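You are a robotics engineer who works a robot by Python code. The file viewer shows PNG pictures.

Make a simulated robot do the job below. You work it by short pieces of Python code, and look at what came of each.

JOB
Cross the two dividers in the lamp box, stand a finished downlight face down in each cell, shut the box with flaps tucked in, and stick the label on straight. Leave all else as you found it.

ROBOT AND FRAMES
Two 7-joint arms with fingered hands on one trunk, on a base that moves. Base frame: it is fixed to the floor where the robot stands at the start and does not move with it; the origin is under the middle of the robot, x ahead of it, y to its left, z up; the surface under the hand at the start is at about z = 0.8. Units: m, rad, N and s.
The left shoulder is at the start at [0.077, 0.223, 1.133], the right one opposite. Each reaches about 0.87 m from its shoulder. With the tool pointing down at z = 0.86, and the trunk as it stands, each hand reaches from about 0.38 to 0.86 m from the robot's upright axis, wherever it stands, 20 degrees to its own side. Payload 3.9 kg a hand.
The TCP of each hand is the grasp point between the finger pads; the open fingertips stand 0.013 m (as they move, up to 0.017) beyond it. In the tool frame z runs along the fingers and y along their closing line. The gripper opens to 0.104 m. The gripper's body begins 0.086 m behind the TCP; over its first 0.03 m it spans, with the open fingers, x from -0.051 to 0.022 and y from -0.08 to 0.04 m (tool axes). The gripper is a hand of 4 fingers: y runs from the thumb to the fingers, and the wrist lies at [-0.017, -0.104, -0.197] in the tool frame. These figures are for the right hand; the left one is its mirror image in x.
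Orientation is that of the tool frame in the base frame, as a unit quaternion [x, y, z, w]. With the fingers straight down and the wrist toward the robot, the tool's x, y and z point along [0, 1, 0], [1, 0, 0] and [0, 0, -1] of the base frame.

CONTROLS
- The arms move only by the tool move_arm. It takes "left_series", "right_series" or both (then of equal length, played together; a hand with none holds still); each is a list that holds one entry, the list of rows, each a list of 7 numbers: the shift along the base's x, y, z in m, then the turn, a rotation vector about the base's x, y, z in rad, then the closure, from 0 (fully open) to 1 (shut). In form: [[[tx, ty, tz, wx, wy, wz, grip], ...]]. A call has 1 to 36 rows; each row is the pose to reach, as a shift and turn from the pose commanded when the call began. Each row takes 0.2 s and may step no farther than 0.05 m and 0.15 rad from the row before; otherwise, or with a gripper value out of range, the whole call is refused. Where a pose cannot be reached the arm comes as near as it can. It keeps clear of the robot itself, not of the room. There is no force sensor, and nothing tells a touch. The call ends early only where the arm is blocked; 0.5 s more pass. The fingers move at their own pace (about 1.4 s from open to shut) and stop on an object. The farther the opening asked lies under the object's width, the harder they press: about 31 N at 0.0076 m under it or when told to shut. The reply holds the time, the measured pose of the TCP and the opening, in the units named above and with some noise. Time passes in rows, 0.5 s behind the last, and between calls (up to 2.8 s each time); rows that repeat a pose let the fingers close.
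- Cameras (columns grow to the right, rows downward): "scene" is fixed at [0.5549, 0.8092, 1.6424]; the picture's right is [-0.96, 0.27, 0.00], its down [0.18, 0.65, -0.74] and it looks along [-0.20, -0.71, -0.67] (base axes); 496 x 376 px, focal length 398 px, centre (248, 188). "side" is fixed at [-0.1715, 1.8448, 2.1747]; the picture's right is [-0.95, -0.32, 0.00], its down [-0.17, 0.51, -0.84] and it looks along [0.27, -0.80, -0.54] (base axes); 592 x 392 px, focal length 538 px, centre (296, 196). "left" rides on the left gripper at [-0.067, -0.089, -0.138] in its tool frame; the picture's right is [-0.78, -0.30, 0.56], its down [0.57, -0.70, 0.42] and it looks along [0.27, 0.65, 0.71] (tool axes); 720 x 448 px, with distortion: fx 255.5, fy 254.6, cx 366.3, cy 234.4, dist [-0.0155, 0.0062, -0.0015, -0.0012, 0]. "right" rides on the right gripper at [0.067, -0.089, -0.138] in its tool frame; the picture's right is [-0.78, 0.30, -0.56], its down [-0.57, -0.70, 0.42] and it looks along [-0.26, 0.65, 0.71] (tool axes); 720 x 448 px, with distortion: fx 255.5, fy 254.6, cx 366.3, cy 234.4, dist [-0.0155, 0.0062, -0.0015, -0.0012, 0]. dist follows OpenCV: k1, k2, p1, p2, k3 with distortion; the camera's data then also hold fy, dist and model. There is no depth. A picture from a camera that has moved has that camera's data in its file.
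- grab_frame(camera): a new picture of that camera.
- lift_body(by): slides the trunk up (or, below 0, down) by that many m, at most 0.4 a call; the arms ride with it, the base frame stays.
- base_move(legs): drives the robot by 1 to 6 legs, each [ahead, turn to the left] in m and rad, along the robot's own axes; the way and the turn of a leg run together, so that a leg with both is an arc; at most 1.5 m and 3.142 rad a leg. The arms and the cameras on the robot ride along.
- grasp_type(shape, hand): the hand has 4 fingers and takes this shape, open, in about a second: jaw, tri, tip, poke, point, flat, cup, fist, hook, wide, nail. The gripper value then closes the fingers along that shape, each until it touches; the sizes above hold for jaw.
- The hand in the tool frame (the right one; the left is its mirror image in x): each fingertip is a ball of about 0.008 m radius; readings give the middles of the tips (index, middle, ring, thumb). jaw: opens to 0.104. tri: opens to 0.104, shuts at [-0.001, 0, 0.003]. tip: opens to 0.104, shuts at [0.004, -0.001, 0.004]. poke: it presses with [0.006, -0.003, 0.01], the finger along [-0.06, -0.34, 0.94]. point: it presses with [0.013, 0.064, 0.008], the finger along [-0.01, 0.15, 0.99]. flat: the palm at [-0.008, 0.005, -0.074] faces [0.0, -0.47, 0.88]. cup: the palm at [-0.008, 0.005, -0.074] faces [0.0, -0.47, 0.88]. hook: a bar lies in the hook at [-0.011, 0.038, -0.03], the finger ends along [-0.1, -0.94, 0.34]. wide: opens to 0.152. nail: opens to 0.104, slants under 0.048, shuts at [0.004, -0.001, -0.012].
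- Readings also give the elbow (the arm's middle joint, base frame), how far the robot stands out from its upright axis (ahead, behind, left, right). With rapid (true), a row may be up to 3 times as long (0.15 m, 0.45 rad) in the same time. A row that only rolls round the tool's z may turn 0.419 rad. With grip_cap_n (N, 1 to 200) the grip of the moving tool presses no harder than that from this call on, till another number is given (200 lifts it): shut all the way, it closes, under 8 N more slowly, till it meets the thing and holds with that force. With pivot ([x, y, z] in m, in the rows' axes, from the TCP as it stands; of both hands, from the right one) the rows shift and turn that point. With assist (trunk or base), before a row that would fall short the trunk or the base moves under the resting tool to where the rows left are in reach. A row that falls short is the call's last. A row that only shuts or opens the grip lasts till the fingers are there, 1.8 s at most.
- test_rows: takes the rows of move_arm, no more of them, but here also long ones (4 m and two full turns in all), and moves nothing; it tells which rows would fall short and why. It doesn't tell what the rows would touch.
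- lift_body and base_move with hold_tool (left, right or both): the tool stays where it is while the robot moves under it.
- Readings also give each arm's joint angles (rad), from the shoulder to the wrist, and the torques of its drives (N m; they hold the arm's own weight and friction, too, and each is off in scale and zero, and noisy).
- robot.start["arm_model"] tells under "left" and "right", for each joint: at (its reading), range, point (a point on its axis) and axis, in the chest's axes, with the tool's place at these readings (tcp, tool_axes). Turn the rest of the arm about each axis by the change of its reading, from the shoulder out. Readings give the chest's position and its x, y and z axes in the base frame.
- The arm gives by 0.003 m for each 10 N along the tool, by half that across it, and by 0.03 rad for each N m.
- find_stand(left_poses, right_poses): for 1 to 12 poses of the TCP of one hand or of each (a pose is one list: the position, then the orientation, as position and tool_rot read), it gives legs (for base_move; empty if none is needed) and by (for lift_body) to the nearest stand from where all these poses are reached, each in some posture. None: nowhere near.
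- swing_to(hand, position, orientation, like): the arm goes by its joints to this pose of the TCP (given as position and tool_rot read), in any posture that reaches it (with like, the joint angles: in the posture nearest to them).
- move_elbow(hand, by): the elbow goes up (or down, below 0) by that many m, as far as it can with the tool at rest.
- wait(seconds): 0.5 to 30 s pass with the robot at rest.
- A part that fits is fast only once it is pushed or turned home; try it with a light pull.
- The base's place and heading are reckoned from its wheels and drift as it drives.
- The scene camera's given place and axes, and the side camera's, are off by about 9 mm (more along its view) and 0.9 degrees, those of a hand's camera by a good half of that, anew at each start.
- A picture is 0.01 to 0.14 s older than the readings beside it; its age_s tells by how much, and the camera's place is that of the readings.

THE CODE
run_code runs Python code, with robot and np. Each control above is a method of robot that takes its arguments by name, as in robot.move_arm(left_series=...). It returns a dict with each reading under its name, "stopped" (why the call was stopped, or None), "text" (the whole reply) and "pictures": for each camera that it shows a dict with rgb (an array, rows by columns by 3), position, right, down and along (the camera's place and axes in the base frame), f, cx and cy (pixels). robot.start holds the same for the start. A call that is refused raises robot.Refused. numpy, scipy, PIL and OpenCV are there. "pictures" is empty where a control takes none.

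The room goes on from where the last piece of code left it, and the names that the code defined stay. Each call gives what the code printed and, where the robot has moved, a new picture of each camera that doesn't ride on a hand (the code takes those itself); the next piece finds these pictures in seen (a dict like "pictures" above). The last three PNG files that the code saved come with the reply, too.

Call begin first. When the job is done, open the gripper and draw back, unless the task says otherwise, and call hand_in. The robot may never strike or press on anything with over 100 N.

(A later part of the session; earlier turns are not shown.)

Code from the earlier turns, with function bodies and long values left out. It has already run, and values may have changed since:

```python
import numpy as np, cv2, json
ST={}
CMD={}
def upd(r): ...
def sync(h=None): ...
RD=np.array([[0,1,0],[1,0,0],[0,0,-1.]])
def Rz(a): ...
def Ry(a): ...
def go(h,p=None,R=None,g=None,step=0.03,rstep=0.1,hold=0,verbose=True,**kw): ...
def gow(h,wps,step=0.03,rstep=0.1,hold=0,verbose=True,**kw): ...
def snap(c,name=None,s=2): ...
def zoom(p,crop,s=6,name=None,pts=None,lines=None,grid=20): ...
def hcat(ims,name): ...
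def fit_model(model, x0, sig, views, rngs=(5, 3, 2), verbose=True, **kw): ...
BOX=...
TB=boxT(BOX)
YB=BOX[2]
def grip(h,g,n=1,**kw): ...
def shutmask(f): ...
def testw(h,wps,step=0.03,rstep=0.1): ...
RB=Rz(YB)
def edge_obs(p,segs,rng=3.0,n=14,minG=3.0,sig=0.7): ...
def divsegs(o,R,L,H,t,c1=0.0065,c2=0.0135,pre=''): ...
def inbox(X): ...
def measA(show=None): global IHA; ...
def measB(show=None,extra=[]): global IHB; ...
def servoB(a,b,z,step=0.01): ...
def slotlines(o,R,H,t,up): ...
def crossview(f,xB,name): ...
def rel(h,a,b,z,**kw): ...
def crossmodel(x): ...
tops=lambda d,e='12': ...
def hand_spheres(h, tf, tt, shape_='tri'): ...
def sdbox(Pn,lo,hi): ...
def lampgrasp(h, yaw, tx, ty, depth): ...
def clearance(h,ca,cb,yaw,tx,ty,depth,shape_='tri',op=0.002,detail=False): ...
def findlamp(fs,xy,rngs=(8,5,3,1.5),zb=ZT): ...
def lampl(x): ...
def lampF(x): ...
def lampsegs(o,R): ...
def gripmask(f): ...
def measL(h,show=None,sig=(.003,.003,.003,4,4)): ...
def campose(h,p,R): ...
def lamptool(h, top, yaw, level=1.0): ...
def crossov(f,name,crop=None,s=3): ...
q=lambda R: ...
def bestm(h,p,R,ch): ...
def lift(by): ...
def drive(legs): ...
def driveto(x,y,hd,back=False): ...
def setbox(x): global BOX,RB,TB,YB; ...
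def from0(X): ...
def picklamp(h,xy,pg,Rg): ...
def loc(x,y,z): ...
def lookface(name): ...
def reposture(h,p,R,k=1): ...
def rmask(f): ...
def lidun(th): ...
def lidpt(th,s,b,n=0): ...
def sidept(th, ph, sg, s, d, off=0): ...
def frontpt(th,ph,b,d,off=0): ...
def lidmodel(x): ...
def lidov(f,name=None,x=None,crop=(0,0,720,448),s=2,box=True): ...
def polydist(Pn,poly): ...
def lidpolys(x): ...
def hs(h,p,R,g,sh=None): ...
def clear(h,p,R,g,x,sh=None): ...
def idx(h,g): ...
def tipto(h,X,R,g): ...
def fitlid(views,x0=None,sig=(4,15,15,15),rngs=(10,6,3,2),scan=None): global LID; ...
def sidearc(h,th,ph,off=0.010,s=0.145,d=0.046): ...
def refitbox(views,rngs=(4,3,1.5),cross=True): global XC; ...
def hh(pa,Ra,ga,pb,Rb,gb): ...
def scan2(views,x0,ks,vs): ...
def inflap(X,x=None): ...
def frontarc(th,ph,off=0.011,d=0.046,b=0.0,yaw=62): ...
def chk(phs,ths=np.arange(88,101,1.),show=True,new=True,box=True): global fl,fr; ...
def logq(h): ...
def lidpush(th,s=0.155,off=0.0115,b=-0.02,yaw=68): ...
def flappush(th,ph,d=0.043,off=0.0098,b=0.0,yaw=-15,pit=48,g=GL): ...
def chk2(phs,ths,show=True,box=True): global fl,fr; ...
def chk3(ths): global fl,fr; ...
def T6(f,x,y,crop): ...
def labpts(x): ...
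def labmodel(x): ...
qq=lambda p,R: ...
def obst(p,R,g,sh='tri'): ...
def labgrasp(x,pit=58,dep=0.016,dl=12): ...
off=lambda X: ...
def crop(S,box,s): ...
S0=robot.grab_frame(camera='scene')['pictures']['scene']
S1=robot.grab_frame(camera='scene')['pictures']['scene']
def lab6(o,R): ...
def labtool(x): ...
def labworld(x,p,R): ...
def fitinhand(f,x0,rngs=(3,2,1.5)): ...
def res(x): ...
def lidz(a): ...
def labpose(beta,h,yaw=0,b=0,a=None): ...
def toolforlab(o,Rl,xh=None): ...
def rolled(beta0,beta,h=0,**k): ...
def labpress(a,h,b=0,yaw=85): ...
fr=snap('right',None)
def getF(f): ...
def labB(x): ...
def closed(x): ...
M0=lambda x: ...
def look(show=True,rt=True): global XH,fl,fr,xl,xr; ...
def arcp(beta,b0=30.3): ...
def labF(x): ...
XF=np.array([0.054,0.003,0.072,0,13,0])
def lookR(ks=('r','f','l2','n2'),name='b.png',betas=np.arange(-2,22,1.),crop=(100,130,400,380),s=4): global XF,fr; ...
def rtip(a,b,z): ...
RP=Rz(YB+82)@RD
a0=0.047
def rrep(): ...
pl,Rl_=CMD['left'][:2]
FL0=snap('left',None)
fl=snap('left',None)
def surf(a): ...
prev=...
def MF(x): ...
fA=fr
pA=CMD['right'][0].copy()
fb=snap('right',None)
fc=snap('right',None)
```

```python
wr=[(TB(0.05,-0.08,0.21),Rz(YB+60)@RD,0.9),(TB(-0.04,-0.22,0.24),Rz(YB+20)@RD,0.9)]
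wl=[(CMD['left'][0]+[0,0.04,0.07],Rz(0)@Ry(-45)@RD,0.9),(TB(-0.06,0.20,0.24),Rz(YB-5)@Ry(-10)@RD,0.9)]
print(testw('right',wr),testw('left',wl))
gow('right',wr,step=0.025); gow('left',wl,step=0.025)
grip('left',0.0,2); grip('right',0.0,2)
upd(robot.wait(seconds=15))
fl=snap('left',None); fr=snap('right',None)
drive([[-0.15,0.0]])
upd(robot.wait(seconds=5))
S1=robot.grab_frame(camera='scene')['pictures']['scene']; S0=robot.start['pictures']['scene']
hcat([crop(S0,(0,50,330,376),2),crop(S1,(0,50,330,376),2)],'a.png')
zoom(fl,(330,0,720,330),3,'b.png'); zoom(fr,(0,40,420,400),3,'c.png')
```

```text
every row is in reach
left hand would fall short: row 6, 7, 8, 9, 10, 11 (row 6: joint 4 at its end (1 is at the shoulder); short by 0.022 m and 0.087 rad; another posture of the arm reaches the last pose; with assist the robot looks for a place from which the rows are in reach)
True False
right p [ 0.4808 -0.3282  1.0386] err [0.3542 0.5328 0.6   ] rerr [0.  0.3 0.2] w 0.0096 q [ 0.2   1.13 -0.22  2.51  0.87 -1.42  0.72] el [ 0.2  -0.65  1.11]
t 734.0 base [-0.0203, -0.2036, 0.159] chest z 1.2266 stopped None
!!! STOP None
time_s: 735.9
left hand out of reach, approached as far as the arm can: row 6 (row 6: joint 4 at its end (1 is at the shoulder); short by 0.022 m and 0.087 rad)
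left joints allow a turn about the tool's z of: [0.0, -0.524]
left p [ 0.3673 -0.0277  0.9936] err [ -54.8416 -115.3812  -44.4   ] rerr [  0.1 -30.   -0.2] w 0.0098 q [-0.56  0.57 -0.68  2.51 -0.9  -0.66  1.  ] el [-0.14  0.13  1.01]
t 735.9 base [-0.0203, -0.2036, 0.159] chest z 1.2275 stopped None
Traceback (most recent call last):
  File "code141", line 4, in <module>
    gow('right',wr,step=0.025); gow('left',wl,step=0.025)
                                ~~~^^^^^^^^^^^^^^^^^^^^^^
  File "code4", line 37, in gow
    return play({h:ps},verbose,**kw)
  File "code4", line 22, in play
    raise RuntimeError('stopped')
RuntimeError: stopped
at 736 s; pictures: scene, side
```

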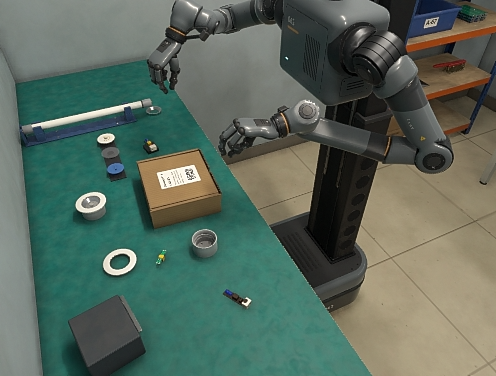

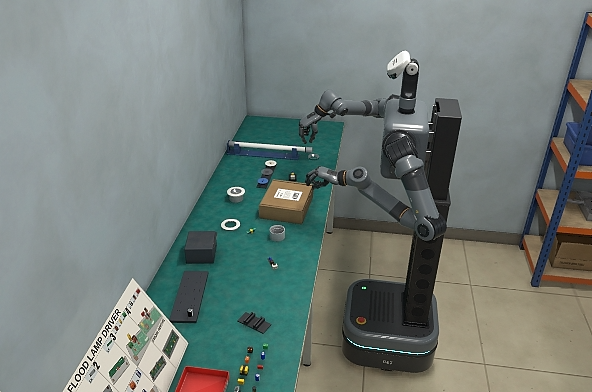

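```python
sync()
w=(CMD['left'][0]+RB@np.array([0.04,0.08,0.0]),CMD['left'][1],0.9)
if testw('left',[w]): gow('left',[w],step=0.02)
lift(0.08)
grip('left',0.0,2); grip('right',0.0,2)
upd(robot.wait(seconds=15))
fl=snap('left',None); fr=snap('right',None)
print(ST['stands out'])
drive([[-0.12,0.0]])
upd(robot.wait(seconds=5))
S1=robot.grab_frame(camera='scene')['pictures']['scene']; S0=robot.start['pictures']['scene']
hcat([crop(S0,(0,50,330,376),2),crop(S1,(0,50,330,376),2)],'a.png')
zoom(fl,(380,120,720,448),3,'b.png')
hcat([crop(robot.start['pictures']['side'],(60,100,360,392),2),crop(robot.grab_frame(camera='side')['pictures']['side'],(60,100,360,392),2)],'c.png')
```

```text
every row is in reach
left p [0.3995 0.0561 0.994 ] err [-0.3206  0.4789  0.4   ] rerr [-0.2  0.1 -0.1] w 0.0098 q [-0.52  0.74 -0.38  2.47 -0.58 -0.55  1.04] el [-0.13  0.18  1.03]
t 737.2 base [-0.0203, -0.2036, 0.159] chest z 1.2281 stopped None
left p [0.3988 0.0555 1.0729] err [0. 0. 0.] rerr [0. 0. 0.] w 0.0098 q [-0.52  0.75 -0.38  2.47 -0.59 -0.55  1.06] el [-0.13  0.19  1.11]
right p [ 0.481  -0.3281  1.1186] err [0. 0. 0.] rerr [0. 0. 0.] w 0.0096 q [ 0.2   1.12 -0.22  2.51  0.87 -1.43  0.72] el [ 0.2  -0.65  1.19]
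t 738.8 base [-0.0203, -0.2036, 0.159] chest z 1.308 stopped None
g 0.0 w 0.0964 [[-0.0119, 0.0579, 0.0022], [0.0111, 0.0602, 0.0036], [0.0297, -0.0072, -0.0544], [-0.0003, -0.0601, 0.0015]]
g 0.0 w 0.0915 [[0.0119, 0.0584, 0.0033], [-0.0103, -0.0046, -0.0461], [-0.0302, -0.008, -0.0544], [-0.0009, -0.0595, 0.0009]]
frame 199 left
frame 200 right
[0.534, 0.243, 0.482, 0.554]
left p [0.2797 0.0391 1.0727] err [0. 0. 0.] rerr [0. 0. 0.] w 0.0964 q [-0.52  0.76 -0.38  2.47 -0.59 -0.56  1.06] el [-0.25  0.17  1.11]
right p [ 0.3624 -0.3466  1.1186] err [0. 0. 0.] rerr [0. 0. 0.] w 0.0915 q [ 0.2   1.12 -0.22  2.51  0.87 -1.43  0.72] el [ 0.09 -0.67  1.19]
t 768.0 base [-0.1345, -0.2247, 0.166] chest z 1.3067 stopped None
at 775 s; pictures: scene, side, a.png, b.png, c.png
```

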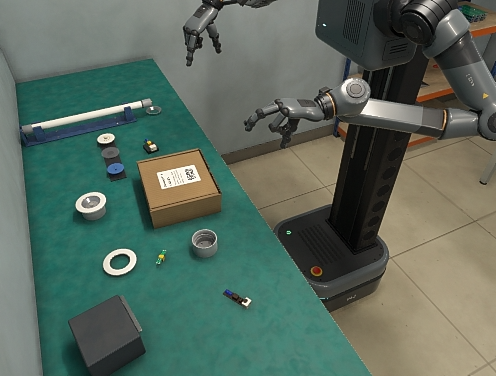

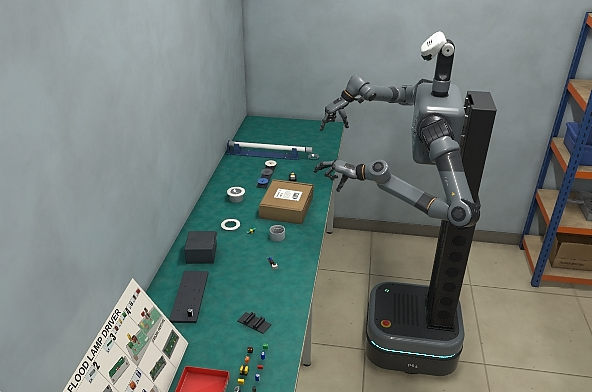

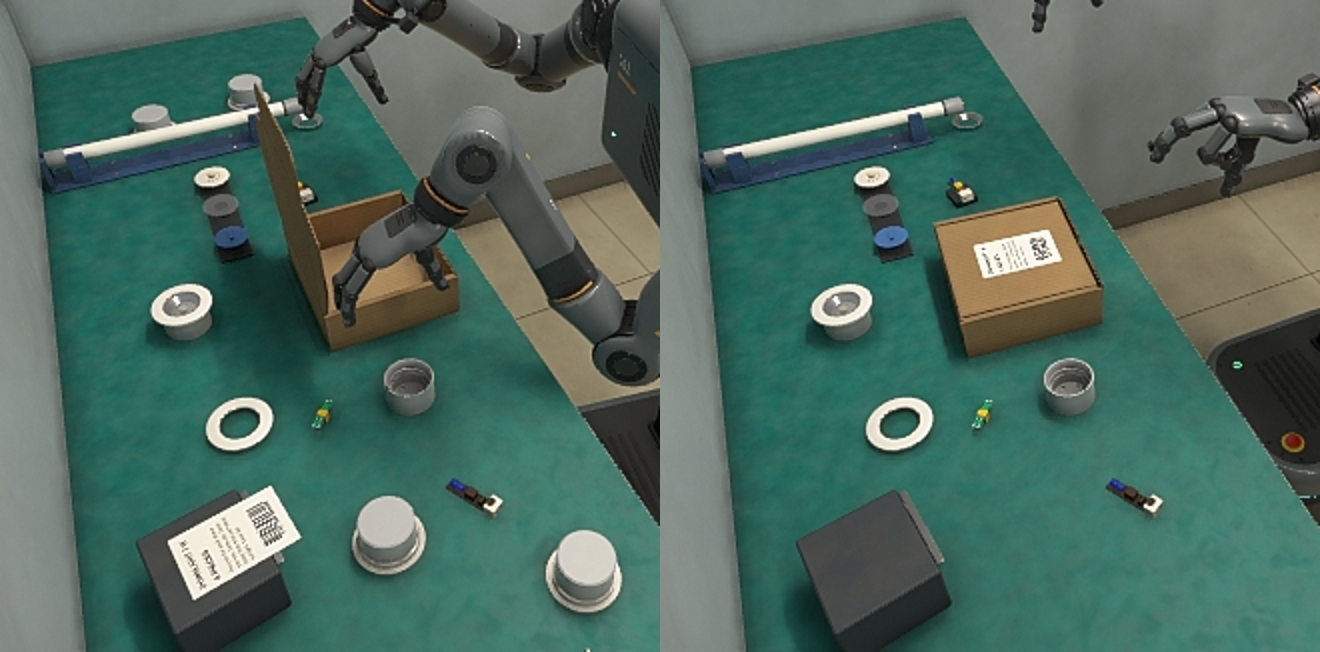

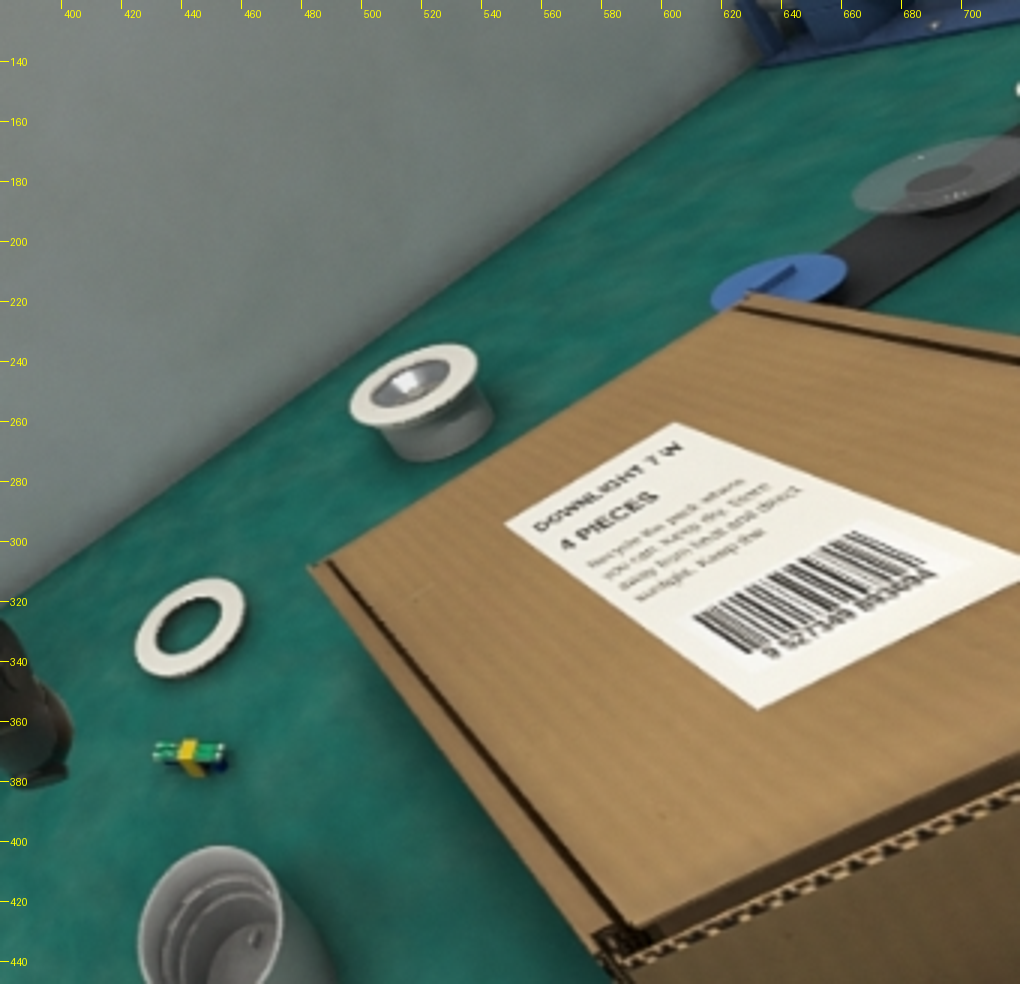

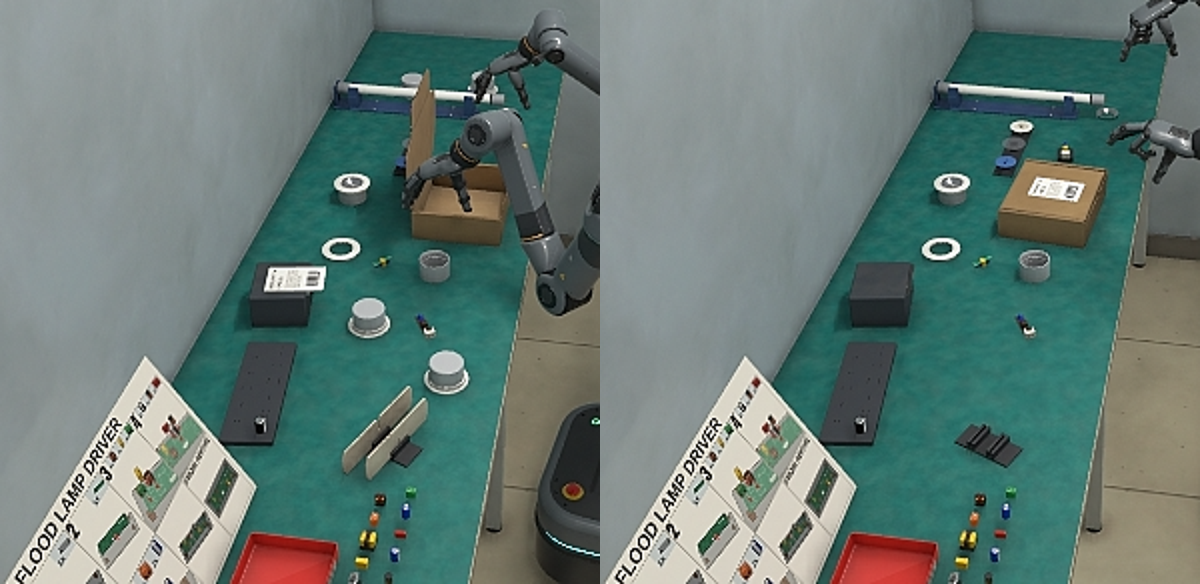

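Request:
hand_in()

```text
Handed in.
```

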